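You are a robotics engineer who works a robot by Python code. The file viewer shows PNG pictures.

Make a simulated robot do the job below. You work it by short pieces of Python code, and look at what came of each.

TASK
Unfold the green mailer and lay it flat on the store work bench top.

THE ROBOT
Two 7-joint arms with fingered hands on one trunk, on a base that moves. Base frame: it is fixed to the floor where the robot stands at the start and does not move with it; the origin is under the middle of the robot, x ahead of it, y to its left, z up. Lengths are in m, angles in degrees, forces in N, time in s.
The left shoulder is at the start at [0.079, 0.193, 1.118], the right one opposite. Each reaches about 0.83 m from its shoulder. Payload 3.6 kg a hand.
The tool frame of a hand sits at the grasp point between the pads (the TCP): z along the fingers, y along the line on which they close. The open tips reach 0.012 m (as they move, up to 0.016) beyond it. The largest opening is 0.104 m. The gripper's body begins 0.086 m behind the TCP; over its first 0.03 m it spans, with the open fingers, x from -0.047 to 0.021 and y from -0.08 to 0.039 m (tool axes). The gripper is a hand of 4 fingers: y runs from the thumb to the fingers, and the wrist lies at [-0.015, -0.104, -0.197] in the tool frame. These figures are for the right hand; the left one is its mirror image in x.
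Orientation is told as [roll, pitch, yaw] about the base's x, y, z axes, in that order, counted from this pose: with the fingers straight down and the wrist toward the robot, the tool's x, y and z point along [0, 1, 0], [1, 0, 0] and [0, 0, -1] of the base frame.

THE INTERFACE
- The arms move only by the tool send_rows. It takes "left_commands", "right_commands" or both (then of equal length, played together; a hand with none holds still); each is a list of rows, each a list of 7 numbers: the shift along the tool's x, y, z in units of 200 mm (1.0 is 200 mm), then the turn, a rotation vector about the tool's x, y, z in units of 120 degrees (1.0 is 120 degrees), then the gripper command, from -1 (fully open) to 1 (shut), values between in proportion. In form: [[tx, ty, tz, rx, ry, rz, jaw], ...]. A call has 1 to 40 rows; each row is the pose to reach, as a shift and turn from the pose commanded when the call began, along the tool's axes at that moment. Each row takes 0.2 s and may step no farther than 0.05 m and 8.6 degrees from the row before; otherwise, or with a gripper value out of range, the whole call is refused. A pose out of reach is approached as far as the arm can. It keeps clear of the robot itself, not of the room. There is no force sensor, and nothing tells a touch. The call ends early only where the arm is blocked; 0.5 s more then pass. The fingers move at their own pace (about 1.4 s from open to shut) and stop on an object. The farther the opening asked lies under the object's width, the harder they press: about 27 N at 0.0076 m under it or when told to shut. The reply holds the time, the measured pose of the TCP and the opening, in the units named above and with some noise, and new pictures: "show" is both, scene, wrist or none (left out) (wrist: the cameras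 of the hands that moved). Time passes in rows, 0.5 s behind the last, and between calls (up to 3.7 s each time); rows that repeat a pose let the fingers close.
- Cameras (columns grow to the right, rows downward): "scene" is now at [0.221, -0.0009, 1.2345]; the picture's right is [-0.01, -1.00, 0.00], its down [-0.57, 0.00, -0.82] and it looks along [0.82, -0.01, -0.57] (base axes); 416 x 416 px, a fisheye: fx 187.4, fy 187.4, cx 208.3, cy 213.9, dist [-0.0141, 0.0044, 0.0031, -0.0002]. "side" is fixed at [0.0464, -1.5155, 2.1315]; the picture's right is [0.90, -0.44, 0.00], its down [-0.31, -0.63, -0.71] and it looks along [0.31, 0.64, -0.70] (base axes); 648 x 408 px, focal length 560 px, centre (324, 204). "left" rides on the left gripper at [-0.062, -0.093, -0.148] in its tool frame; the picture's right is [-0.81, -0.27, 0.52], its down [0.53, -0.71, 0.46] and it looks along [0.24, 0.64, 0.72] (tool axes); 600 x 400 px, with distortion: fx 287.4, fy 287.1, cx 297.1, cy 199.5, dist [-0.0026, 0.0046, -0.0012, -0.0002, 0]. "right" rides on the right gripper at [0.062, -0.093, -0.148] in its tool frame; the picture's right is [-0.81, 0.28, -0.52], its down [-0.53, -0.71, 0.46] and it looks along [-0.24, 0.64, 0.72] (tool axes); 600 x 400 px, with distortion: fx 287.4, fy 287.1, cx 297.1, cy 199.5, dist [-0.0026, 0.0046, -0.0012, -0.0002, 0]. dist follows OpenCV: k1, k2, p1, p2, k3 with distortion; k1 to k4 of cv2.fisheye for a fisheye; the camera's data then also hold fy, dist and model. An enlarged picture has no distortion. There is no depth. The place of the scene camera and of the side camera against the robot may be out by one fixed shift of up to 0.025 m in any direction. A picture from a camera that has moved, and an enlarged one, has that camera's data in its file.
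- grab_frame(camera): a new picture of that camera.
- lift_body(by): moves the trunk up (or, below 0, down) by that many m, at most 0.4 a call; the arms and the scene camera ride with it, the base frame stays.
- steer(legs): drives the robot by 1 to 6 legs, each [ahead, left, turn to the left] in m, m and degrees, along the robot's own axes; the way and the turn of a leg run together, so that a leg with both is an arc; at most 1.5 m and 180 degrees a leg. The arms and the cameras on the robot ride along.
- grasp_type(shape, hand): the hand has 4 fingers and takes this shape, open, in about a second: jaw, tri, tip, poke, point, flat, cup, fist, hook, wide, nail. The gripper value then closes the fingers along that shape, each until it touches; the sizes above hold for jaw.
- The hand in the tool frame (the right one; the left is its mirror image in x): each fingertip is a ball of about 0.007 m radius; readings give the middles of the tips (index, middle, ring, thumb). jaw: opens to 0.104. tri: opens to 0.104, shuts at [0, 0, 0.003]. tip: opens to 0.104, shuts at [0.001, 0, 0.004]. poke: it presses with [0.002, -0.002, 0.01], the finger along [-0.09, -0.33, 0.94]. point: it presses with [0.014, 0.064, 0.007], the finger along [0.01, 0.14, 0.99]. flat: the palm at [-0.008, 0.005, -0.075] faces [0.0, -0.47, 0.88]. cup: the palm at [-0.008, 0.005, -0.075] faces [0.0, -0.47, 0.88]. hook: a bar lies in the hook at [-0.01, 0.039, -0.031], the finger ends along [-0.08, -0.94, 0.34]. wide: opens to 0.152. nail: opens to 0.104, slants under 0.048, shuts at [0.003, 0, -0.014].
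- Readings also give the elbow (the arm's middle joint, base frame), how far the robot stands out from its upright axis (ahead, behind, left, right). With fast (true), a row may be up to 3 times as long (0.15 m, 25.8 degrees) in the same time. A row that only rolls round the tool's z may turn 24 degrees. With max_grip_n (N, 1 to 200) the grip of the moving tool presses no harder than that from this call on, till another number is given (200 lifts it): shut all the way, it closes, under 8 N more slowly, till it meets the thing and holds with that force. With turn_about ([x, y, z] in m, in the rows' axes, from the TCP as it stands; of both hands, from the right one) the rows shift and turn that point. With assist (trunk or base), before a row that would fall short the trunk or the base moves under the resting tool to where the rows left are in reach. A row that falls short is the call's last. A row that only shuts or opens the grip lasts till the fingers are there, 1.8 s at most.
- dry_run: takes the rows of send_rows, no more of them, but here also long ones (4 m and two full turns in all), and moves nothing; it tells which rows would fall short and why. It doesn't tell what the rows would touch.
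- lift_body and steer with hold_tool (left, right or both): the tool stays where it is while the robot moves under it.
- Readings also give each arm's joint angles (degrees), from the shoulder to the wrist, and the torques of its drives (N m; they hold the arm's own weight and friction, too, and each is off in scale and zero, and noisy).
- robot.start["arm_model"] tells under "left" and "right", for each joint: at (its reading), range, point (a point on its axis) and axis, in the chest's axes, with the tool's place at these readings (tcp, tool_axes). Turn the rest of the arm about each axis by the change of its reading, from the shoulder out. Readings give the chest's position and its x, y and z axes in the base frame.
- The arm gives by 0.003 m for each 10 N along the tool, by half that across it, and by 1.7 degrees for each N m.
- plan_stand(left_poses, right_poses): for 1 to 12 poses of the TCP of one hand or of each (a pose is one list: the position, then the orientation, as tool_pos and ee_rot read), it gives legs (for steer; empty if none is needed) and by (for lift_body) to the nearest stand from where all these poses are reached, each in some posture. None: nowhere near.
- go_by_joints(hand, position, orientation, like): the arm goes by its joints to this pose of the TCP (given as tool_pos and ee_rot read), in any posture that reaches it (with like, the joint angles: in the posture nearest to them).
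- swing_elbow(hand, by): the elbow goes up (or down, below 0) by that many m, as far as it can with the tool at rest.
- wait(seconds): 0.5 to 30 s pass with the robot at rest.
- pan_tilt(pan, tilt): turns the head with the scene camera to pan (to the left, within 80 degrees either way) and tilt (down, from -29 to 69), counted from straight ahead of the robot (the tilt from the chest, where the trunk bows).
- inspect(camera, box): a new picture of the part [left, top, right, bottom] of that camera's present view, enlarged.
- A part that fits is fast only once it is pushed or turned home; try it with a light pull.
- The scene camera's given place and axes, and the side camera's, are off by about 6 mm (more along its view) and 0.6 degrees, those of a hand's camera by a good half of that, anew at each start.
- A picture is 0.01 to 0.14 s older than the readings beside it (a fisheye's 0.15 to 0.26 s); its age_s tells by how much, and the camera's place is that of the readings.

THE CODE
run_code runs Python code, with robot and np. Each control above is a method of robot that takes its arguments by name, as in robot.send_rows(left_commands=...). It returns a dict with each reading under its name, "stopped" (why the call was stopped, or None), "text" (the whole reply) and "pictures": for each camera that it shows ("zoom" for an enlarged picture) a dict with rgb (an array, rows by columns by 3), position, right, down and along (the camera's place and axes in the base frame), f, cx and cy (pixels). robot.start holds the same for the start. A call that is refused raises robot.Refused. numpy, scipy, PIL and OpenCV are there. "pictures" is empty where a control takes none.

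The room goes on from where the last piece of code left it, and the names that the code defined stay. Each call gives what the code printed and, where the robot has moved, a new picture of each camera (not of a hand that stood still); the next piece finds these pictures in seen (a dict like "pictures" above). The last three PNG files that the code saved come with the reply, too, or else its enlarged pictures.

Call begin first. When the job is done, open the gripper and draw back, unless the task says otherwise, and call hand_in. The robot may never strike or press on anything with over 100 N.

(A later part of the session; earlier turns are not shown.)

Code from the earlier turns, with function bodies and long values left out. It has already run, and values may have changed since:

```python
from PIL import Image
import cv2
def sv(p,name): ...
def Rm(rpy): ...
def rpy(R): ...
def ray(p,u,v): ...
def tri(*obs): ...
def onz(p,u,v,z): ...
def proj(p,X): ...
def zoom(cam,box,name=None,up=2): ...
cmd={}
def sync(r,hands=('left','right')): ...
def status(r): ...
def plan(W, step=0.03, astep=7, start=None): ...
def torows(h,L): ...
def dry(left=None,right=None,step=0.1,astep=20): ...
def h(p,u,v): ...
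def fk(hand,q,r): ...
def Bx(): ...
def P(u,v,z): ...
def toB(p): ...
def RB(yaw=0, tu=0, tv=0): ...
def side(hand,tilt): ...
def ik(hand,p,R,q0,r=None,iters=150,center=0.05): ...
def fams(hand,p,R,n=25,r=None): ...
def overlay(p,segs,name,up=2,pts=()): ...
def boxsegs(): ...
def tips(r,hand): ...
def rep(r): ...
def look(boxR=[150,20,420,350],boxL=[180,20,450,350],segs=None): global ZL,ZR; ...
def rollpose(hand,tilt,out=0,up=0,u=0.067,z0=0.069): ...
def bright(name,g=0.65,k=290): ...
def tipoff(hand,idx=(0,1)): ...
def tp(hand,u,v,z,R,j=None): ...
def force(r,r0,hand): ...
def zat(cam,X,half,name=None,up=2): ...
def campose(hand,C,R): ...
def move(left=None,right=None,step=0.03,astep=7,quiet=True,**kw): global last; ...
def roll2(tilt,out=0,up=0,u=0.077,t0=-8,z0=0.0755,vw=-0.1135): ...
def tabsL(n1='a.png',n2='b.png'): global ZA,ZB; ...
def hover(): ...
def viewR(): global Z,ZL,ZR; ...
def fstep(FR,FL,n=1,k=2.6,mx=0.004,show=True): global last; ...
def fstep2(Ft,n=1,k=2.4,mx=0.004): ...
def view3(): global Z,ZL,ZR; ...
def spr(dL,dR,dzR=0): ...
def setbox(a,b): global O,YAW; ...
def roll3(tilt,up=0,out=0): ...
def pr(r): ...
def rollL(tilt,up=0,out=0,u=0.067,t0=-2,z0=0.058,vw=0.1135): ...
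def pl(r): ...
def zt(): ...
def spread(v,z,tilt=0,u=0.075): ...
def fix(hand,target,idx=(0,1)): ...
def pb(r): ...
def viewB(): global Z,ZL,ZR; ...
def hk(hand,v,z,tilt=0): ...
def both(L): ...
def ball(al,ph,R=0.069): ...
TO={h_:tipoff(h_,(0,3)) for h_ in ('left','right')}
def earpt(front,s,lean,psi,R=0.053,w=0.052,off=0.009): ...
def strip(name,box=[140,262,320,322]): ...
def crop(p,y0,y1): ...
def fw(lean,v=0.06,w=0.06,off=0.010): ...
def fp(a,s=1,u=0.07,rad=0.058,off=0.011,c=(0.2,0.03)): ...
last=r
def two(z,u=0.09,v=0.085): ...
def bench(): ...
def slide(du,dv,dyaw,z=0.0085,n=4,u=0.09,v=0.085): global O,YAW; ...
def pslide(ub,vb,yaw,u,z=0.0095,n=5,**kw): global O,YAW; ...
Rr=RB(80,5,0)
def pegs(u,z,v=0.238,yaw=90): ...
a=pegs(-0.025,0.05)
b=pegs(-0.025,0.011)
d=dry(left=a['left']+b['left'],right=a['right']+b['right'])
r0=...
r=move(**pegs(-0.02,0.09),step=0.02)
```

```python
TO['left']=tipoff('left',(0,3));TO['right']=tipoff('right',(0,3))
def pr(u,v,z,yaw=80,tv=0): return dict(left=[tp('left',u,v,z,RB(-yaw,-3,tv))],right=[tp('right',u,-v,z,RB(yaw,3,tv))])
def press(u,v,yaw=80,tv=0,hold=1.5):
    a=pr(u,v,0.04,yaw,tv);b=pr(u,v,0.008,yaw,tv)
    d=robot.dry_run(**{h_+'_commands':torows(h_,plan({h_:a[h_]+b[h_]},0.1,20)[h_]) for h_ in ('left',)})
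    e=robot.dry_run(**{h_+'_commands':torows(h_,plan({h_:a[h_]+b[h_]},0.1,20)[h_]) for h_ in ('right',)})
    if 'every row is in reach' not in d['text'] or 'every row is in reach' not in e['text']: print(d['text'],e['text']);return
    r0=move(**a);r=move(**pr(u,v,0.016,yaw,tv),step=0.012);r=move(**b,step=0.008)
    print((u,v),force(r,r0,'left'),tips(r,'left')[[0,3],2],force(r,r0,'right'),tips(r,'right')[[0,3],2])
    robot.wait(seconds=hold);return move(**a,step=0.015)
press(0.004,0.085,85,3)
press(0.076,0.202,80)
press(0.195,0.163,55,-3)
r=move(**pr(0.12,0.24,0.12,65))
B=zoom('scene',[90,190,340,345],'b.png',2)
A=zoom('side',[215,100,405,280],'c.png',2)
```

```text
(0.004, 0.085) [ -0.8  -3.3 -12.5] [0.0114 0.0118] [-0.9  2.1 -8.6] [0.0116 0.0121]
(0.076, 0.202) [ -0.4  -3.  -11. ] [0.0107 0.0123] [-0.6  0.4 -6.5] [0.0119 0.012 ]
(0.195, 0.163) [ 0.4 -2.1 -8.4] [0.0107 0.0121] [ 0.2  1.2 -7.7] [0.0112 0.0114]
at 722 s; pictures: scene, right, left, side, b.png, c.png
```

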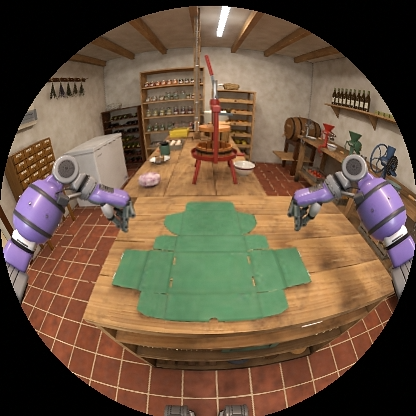

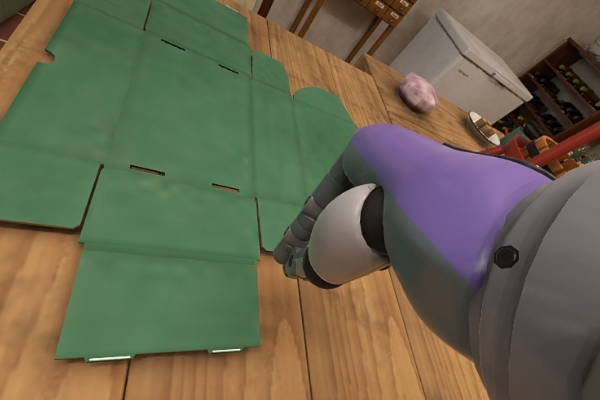

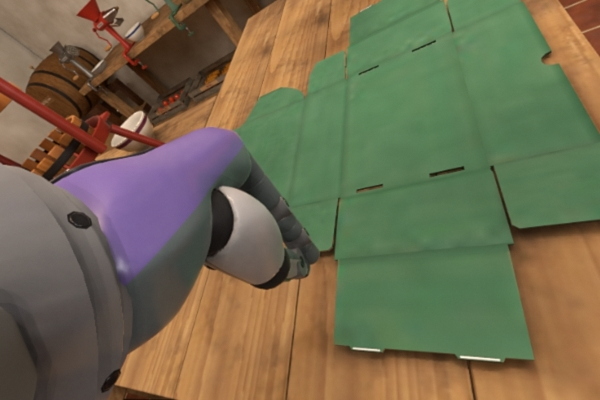

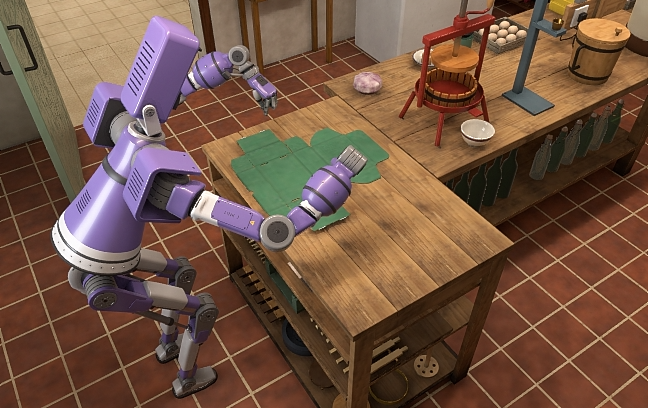

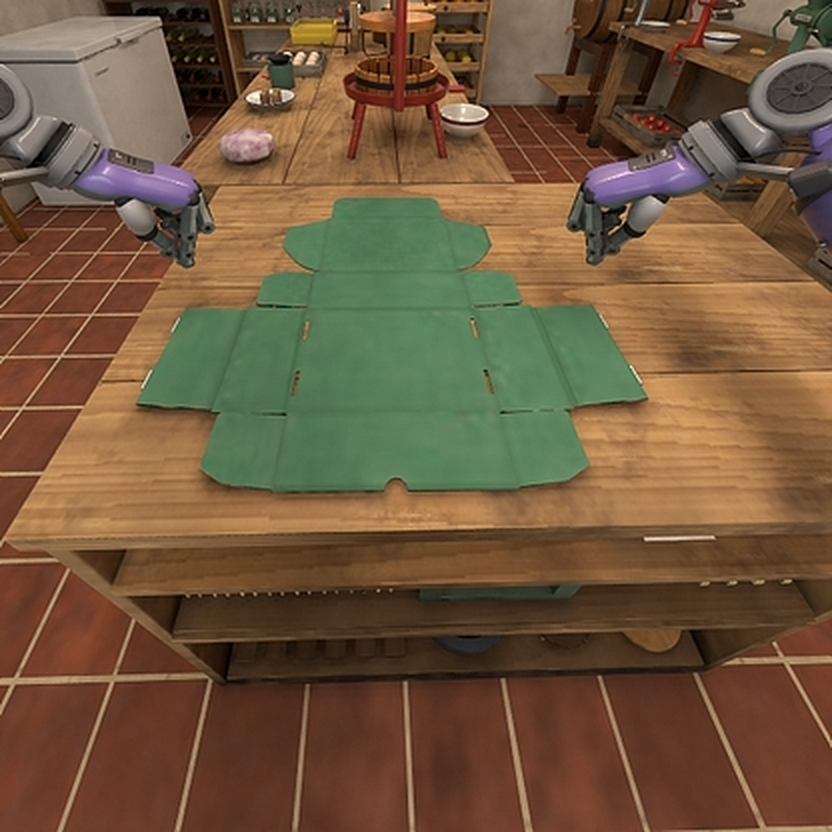

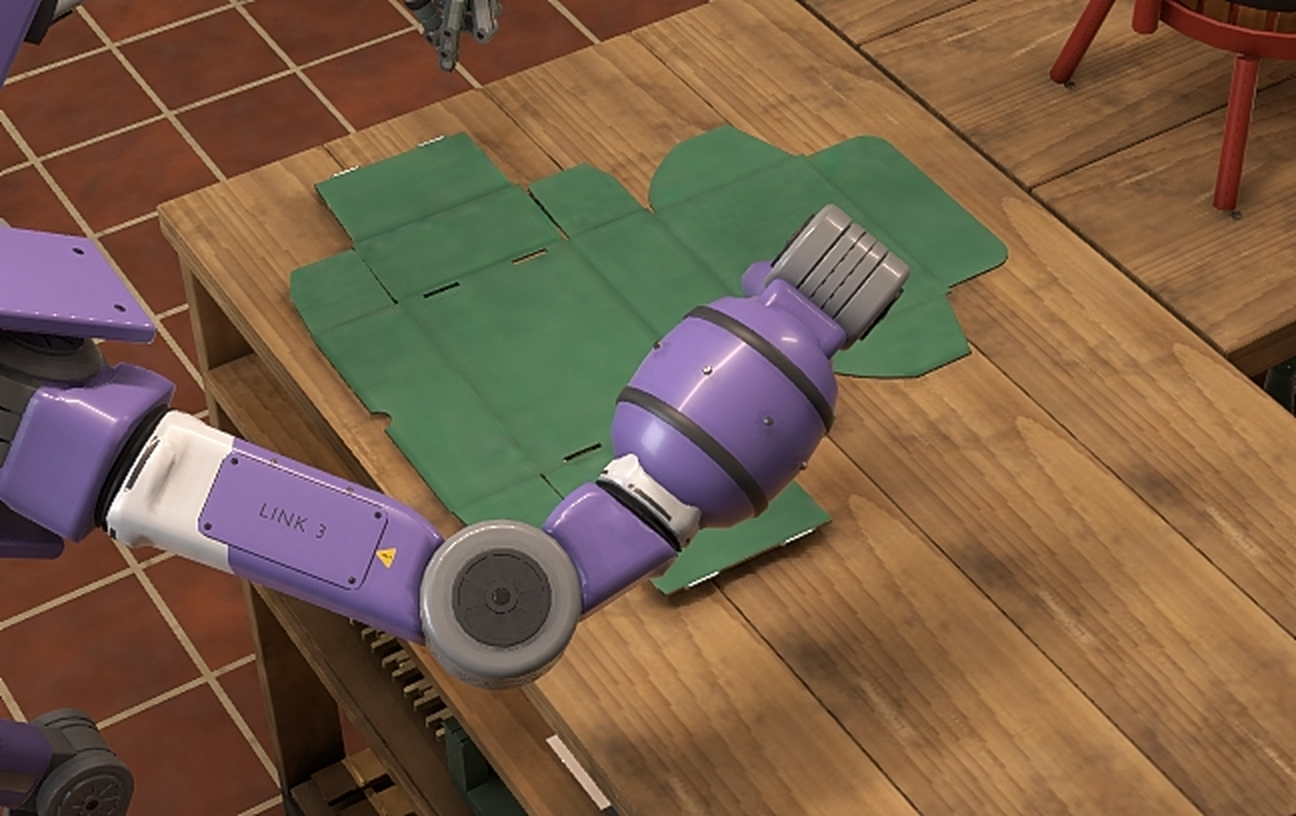

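```python
S=seen['side']
for nm,q in [('door edge foot',(84,197)),('door foot2',(72,202)),('left foot',(172,352)),('right foot',(195,385))]: print(nm,onz(S,*q,0.0))
print(last['stands out'],last['robot x, y, heading'],last['trunk travel left (down, up)'],last['left_elbow'],last['right_elbow'])
# triangulate a few corners with a second hand-camera pose
PL1,PR1=seen['left'],seen['right']
r=move(left=[tp('left',0.13,0.27,0.06,RB(-70,-18,0))],right=[tp('right',0.13,-0.27,0.06,RB(70,18,0))])
for c,n in (('left','a.png'),('right','b.png')):
    p=robot.grab_frame(camera=c)['pictures'][c]
    if c=='left': PL2=p
    else: PR2=p
    Image.fromarray(cv2.resize(p['rgb'],None,fx=2,fy=2,interpolation=cv2.INTER_CUBIC)).save(n)
Image.fromarray(np.vstack([cv2.resize(p['rgb'],None,fx=2,fy=2,interpolation=cv2.INTER_CUBIC) for p in (PL1,PR1)])).save('c.png')
```

```text
door edge foot [-0.1696  1.0572  0.    ]
door foot2 [-0.2347  1.0452  0.    ]
left foot [ 0.0137 -0.0951  0.    ]
right foot [ 0.0584 -0.2851  0.    ]
[0.63, 0.271, 0.474, 0.495] [0.042, -0.1682, 6.4] [-0.359, 0.177] [0.2845, 0.2612, 1.0176] [0.3679, -0.5465, 1.0323]
at 726 s; pictures: scene, right, left, side, a.png, b.png, c.png
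```

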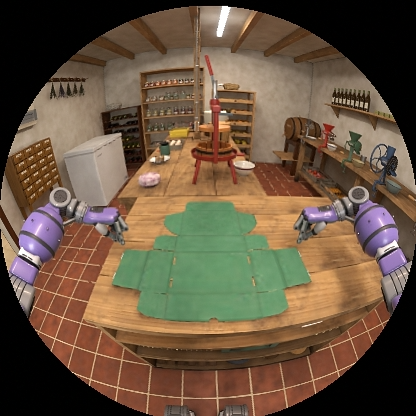

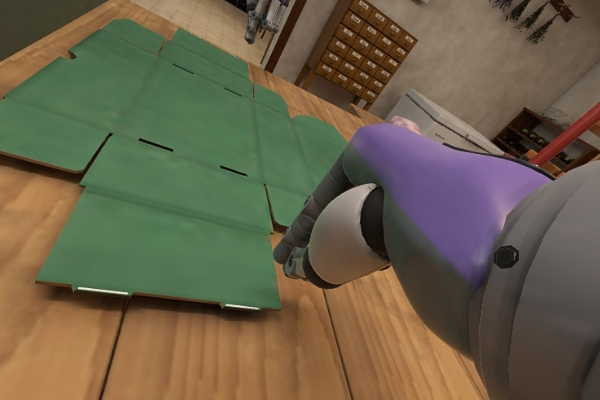

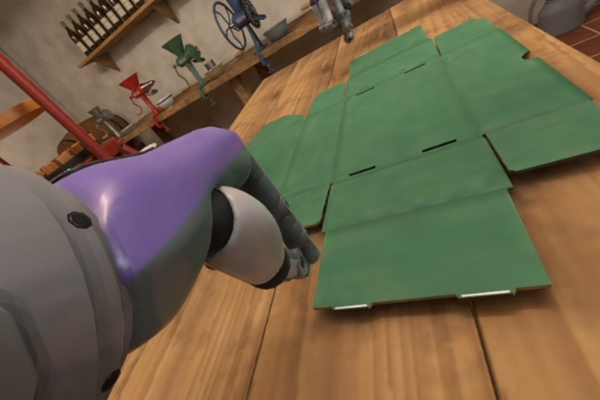

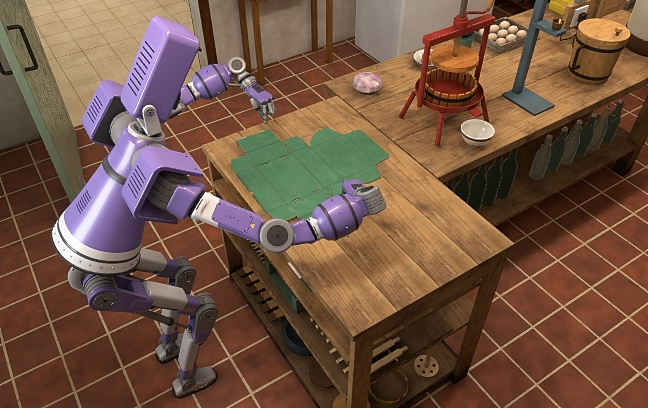

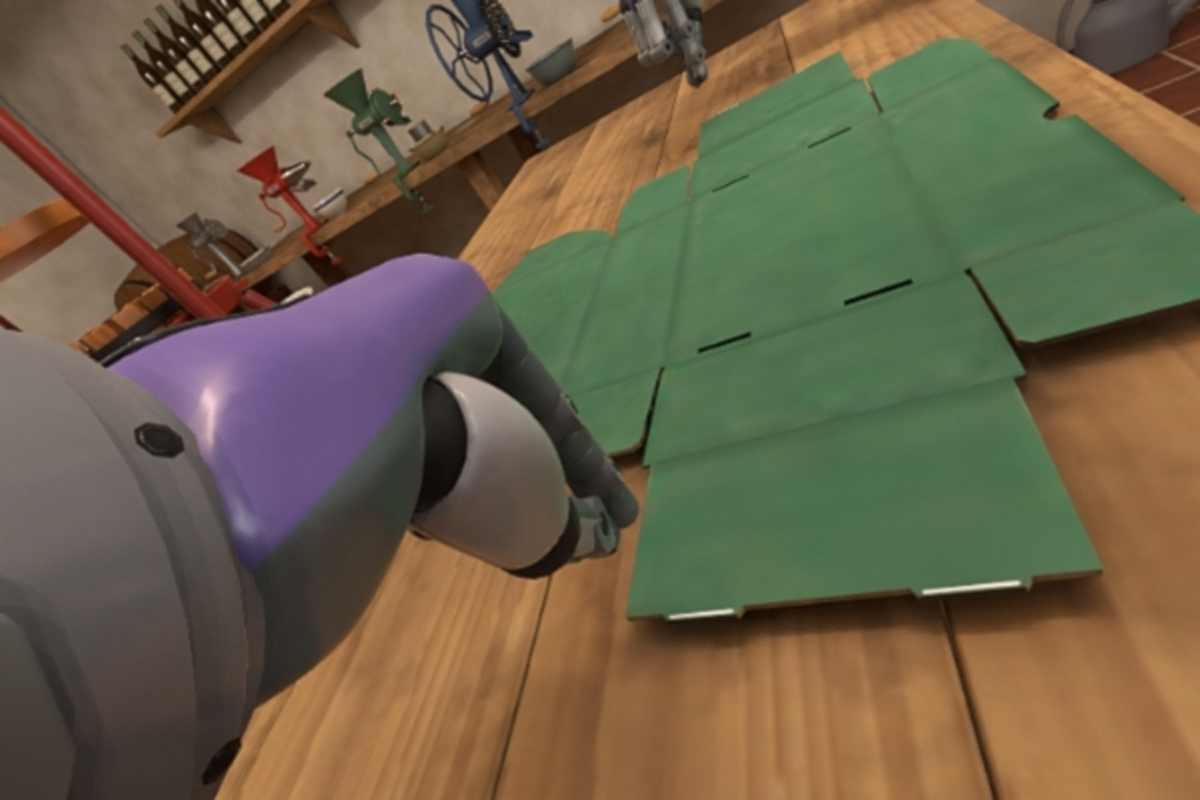

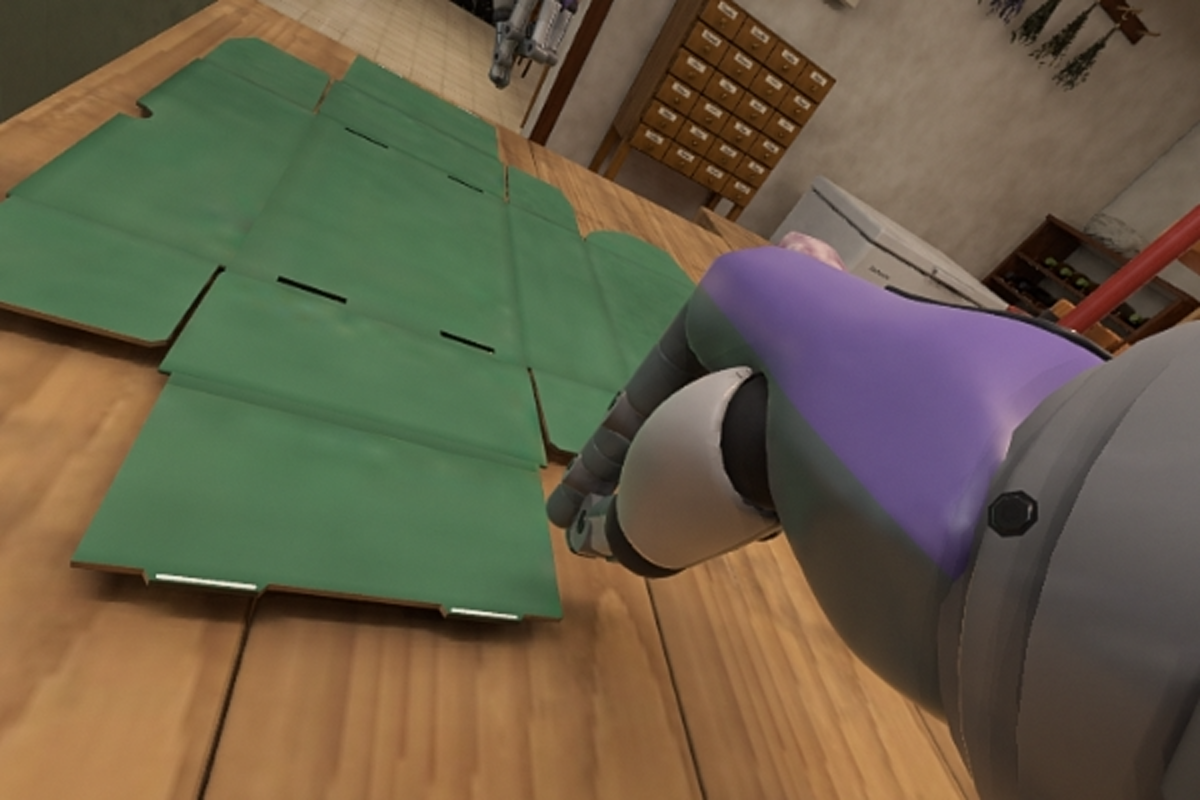

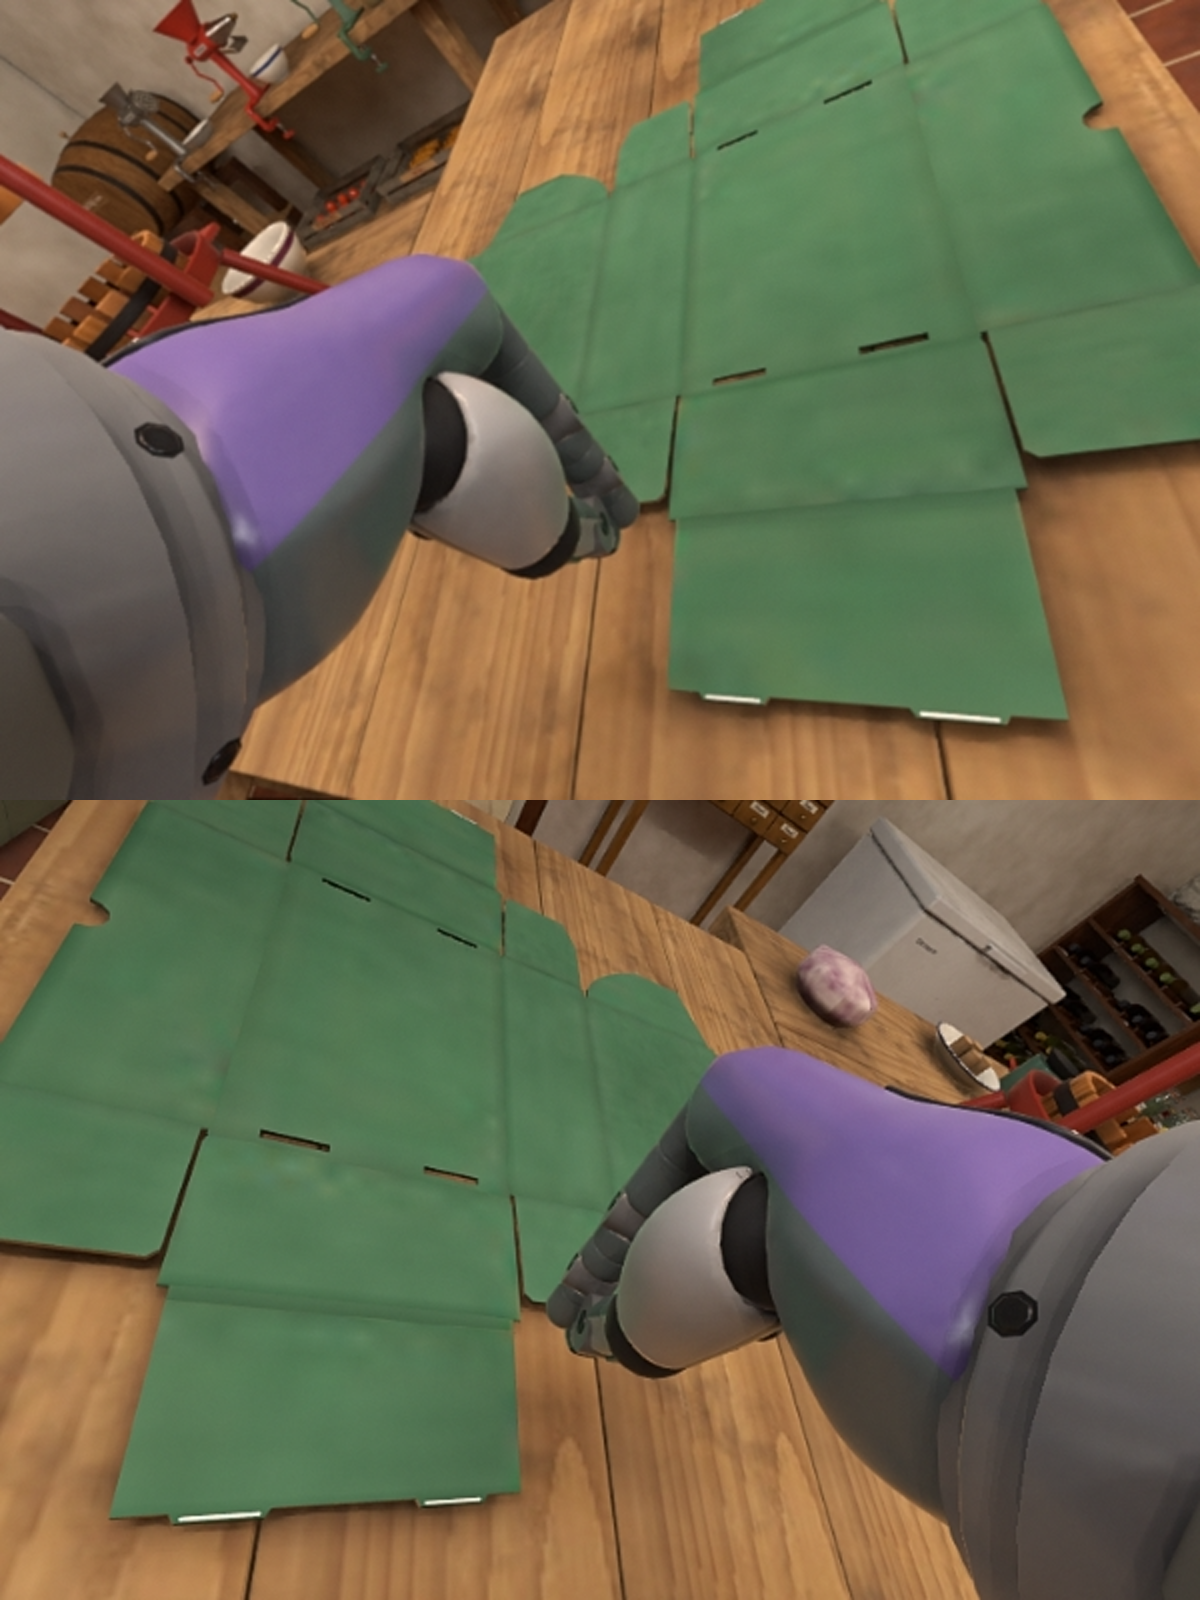

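```python
for nm,a,b in [('L flapF',(1069,718),(1102,569)),('L flapB',(669,688),(627,614)),('L wallF',(1027,486),(1025,373)),('L floorF',(984,333),(968,270)),('L floorB',(679,396),(662,368)),('L earF inner',(1037,456),(1030,342))]:
    X,e=tri(h(PL1,*a),h(PL2,*b));print(nm,toB(X),'h=%.1f mm'%((X[2]-0.816)*1000),e)
for nm,a,b in [('R flapF',(111,716),(72,561)),('R flapB',(520,692),(562,615)),('R wallF',(158,483),(159,368)),('R floorF',(205,329),(222,266)),('R floorB',(512,396),(529,368)),('R earF inner',(147,457),(155,341))]:
    X,e=tri(h(PR1,*a),h(PR2,*b));print(nm,toB(X),'h=%.1f mm'%((X[2]-0.816)*1000),e)
```

```text
L flapF [0.0056 0.2778 0.0127] h=17.2 mm [0.0006, 0.0006]
L flapB [0.1414 0.2772 0.014 ] h=18.5 mm [0.0003, 0.0003]
L wallF [-0.002   0.1982  0.0083] h=12.8 mm [0.0005, 0.0005]
L floorF [-0.0038  0.1201  0.0032] h=7.7 mm [0.0003, 0.0003]
L floorB [0.1494 0.1188 0.0012] h=5.7 mm [0.0005, 0.0005]
L earF inner [-0.0071  0.1885  0.013 ] h=17.5 mm [0.0007, 0.0007]
R flapF [ 0.0004 -0.2768  0.0113] h=15.8 mm [0.0001, 0.0001]
R flapB [ 0.1401 -0.279   0.0136] h=18.1 mm [0.0002, 0.0002]
R wallF [-0.0063 -0.1951  0.0054] h=9.9 mm [0.0002, 0.0002]
R floorF [-6.600e-03 -1.143e-01  1.000e-04] h=4.6 mm [0.0003, 0.0003]
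R floorB [ 0.1506 -0.1162 -0.0017] h=2.8 mm [0.0003, 0.0003]
R earF inner [-0.0111 -0.1865  0.0095] h=14.0 mm [0.0003, 0.0003]
at 726 s; pictures: none, as the robot has not moved
```

```python
r=move(**pr(0.05,0.22,0.06,80))
press(-0.038,0.166,88,6)
press(0.076,0.255,80)
r=move(**pr(0.02,0.25,0.16,80,5))
r=move(left=[(cmd['left'][0],cmd['left'][1],-1.0)],right=[(cmd['right'][0],cmd['right'][1],-1.0)]);status(r)
B0=zoom('scene',[100,195,320,330],'a.png',2)
robot.wait(seconds=30)
B1=zoom('scene',[100,195,320,330],'b.png',2)
d=np.abs(B0['rgb'].astype(int)-B1['rgb'].astype(int)).max(2)
Image.fromarray(cv2.resize(np.clip(d*4,0,255).astype(np.uint8),None,fx=2,fy=2)).save('c.png')
```

```text
(-0.038, 0.166) [ -0.2  -2.4 -12. ] [0.0109 0.0113] [ 0.1  2.1 -9.7] [0.0128 0.0121]
(0.076, 0.255) [  0.7  -3.3 -11.4] [0.0107 0.0122] [-0.8  1.1 -7.3] [0.0115 0.0116]
t 748.9 stopped None
left [0.4903 0.1109 0.9816] [ -5.1  -2.  -73.1] gap 0.099 err [ 1.5  0.5 -1.6] q [85.0, 52.9, -28.9, 98.0, 103.2, -97.0, -38.6]
right [ 0.5467 -0.3838  0.9835] [ 5.6 -2.  86.8] gap 0.0988 err [ 0.5 -2.1  0.2] q [85.2, 58.0, -28.8, 92.4, 107.2, -99.3, -46.4]
at 779 s; pictures: scene, right, left, side, a.png, b.png, c.png
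```

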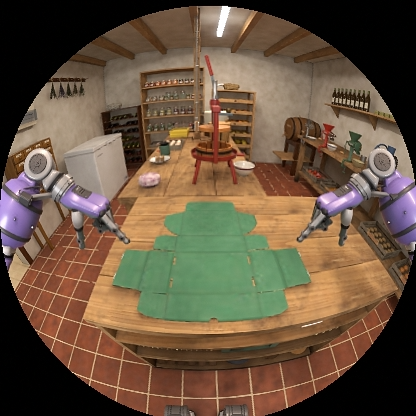

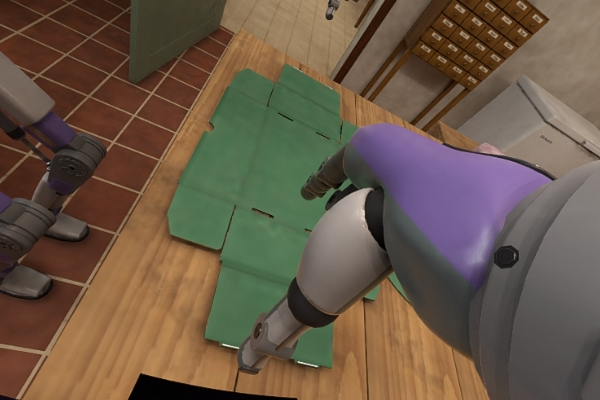

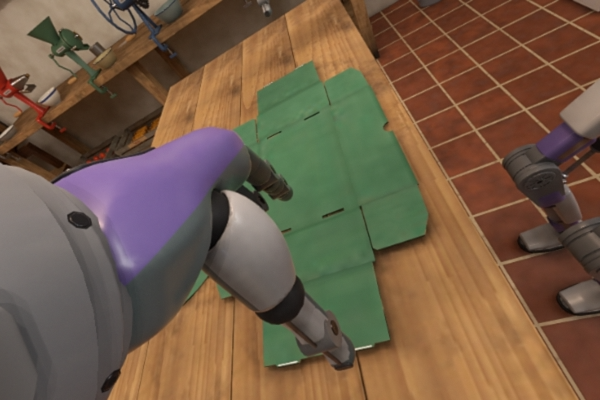

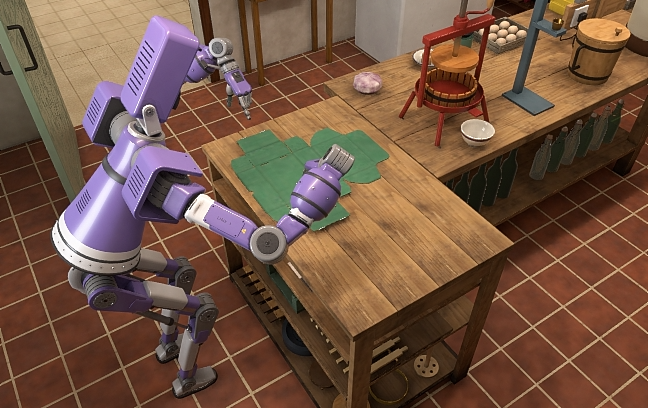

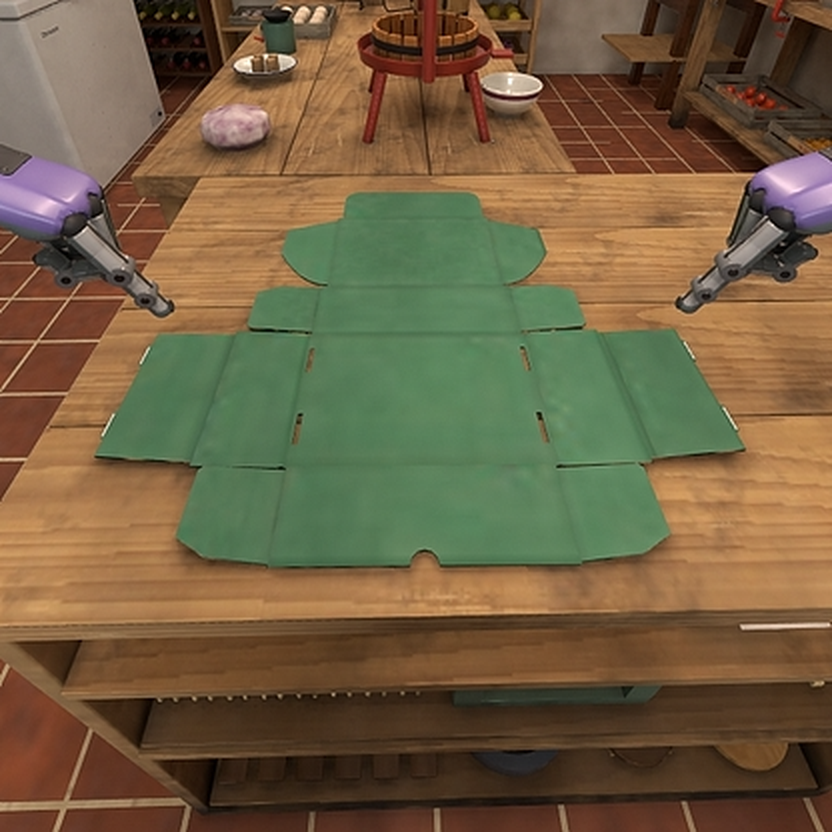

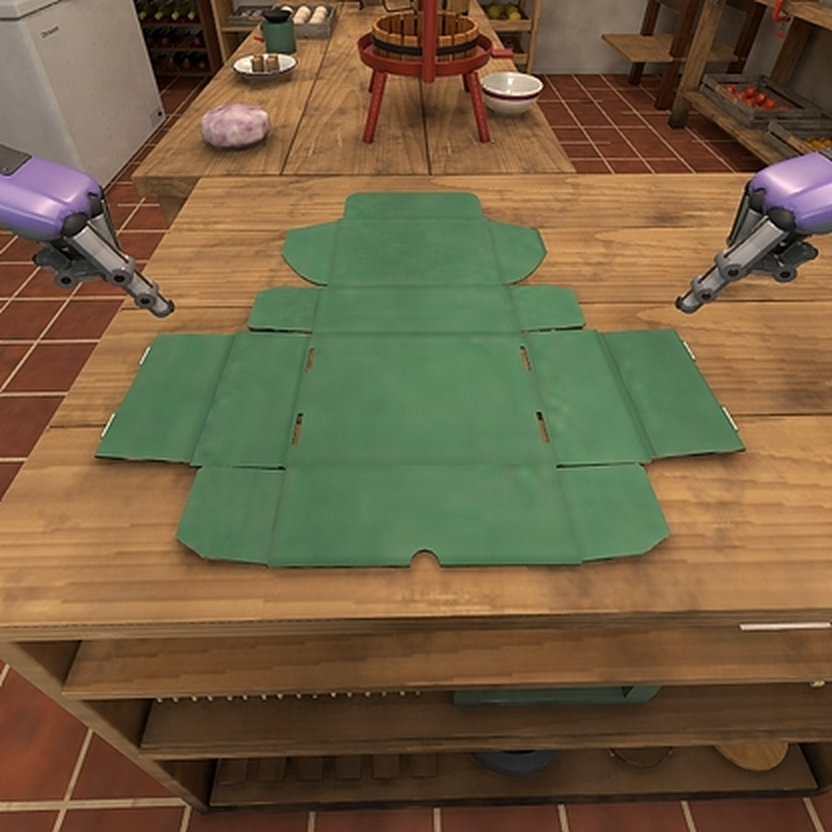

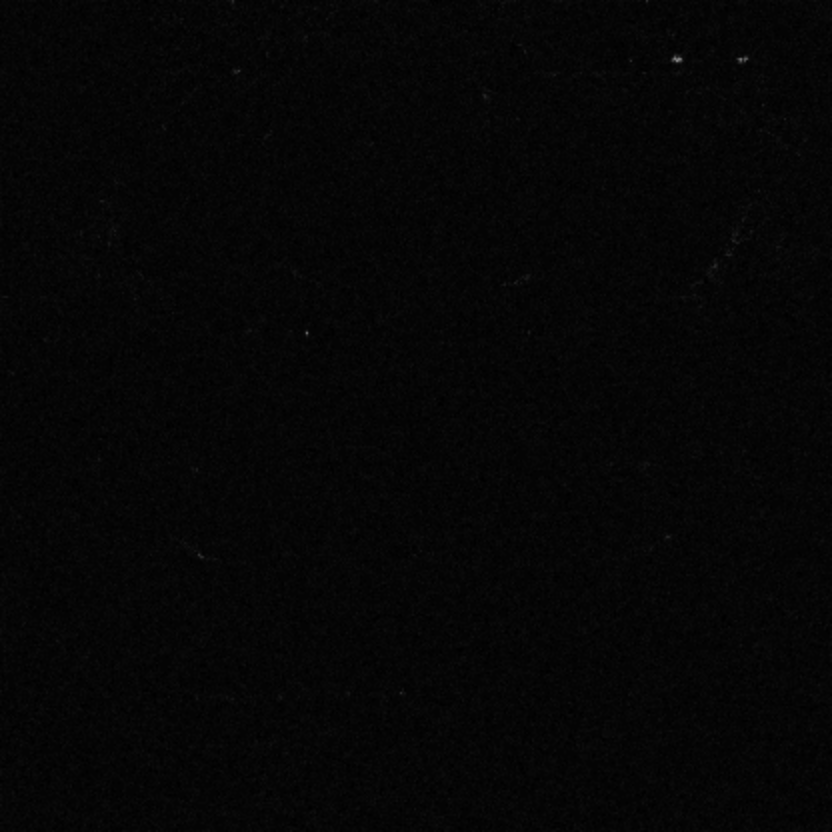

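```python
print([onz(seen['side'],*q,0.0) for q in ((0,400),(0,330),(40,405))])
r=robot.steer(legs=[[-0.18,0,0]]);last=r;sync(r);print(r['stopped'],r['robot x, y, heading'],r['left_tool_pos'],r['right_tool_pos'])
A=zoom('side',[190,60,530,274],'a.png',2)
B=zoom('scene',[135,165,285,285],'b.png',2)
```

```text
[array([-0.6619, -0.007 ,  0.    ]), array([-0.6404,  0.3438,  0.    ]), array([-0.5203, -0.099 ,  0.    ])]
None [-0.1351, -0.1889, 6.5] [0.3101, 0.0893, 0.9814] [0.3655, -0.4056, 0.9838]
at 781 s; pictures: scene, right, left, side, a.png, b.png
```

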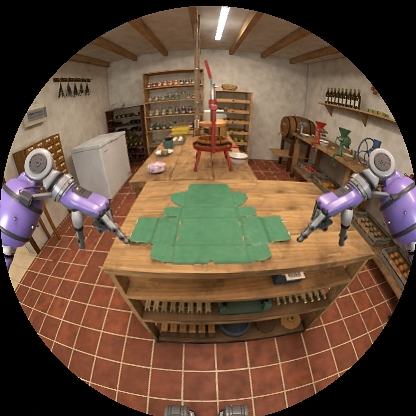

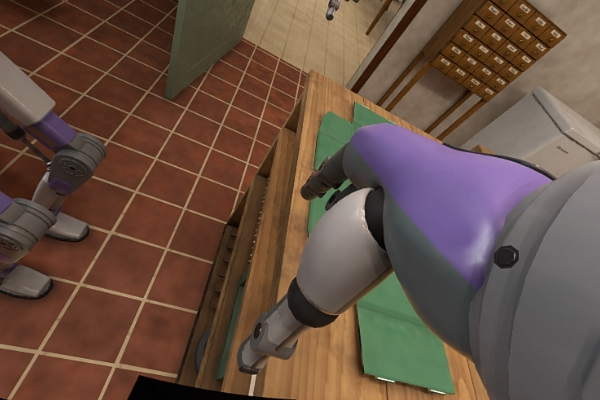

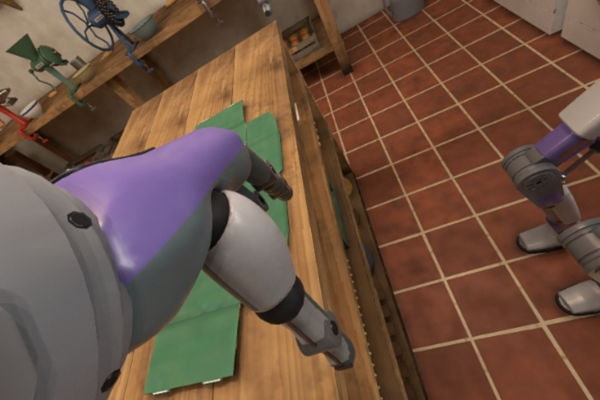

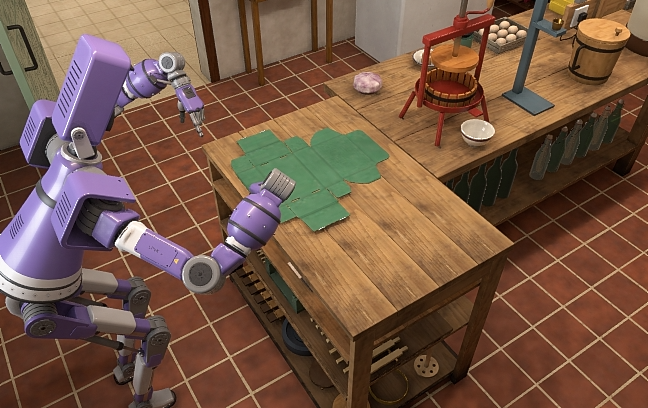

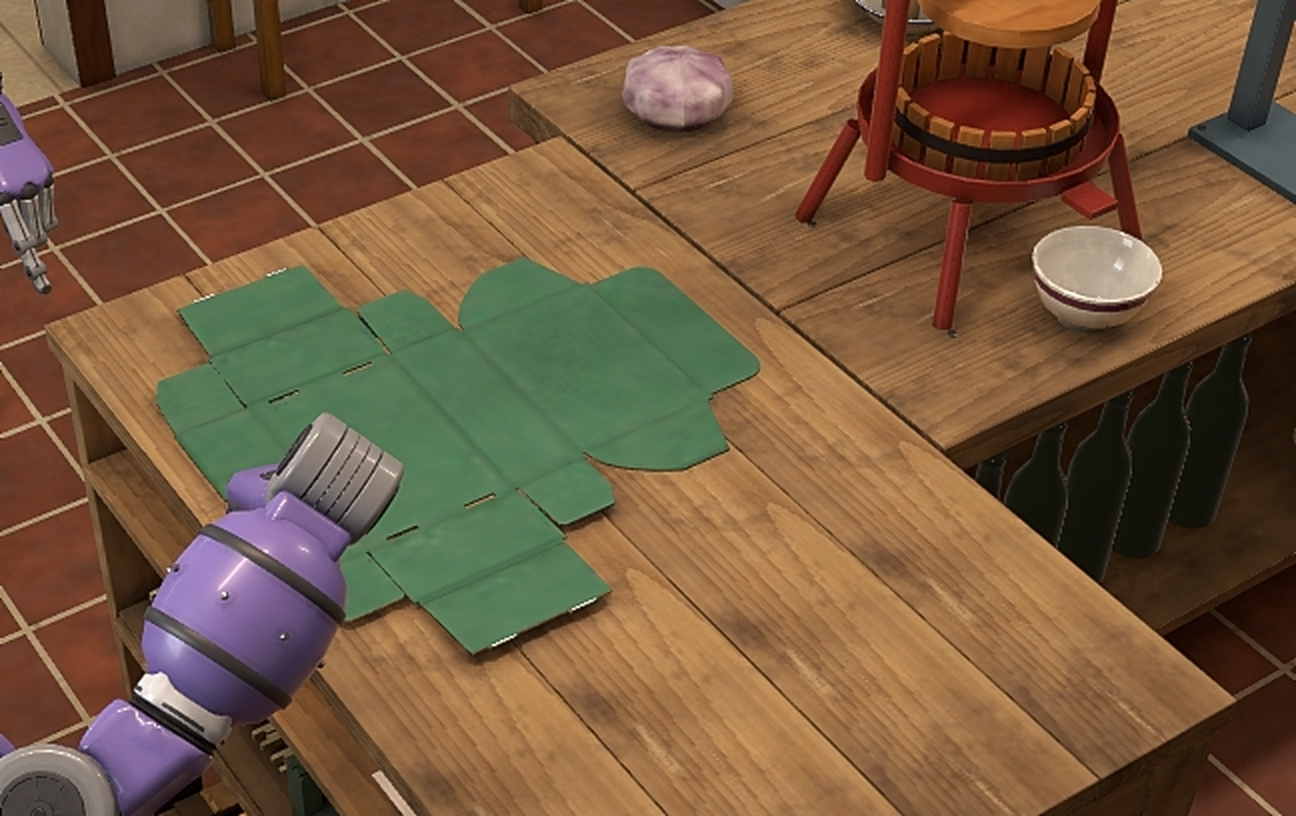

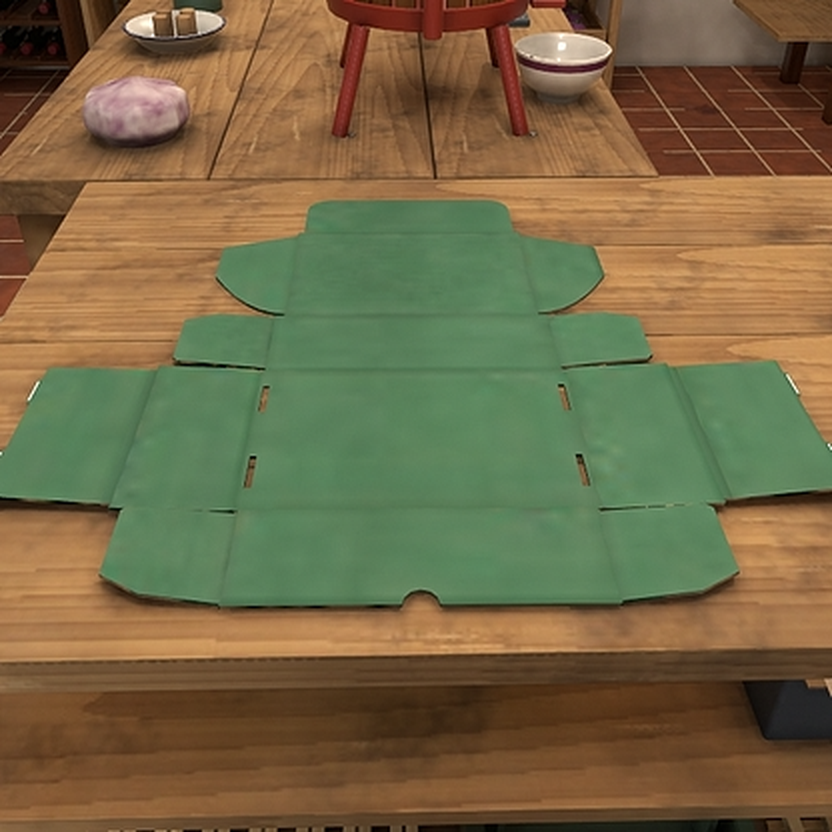

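Request:
hand_in()

```text
Handed in.
```

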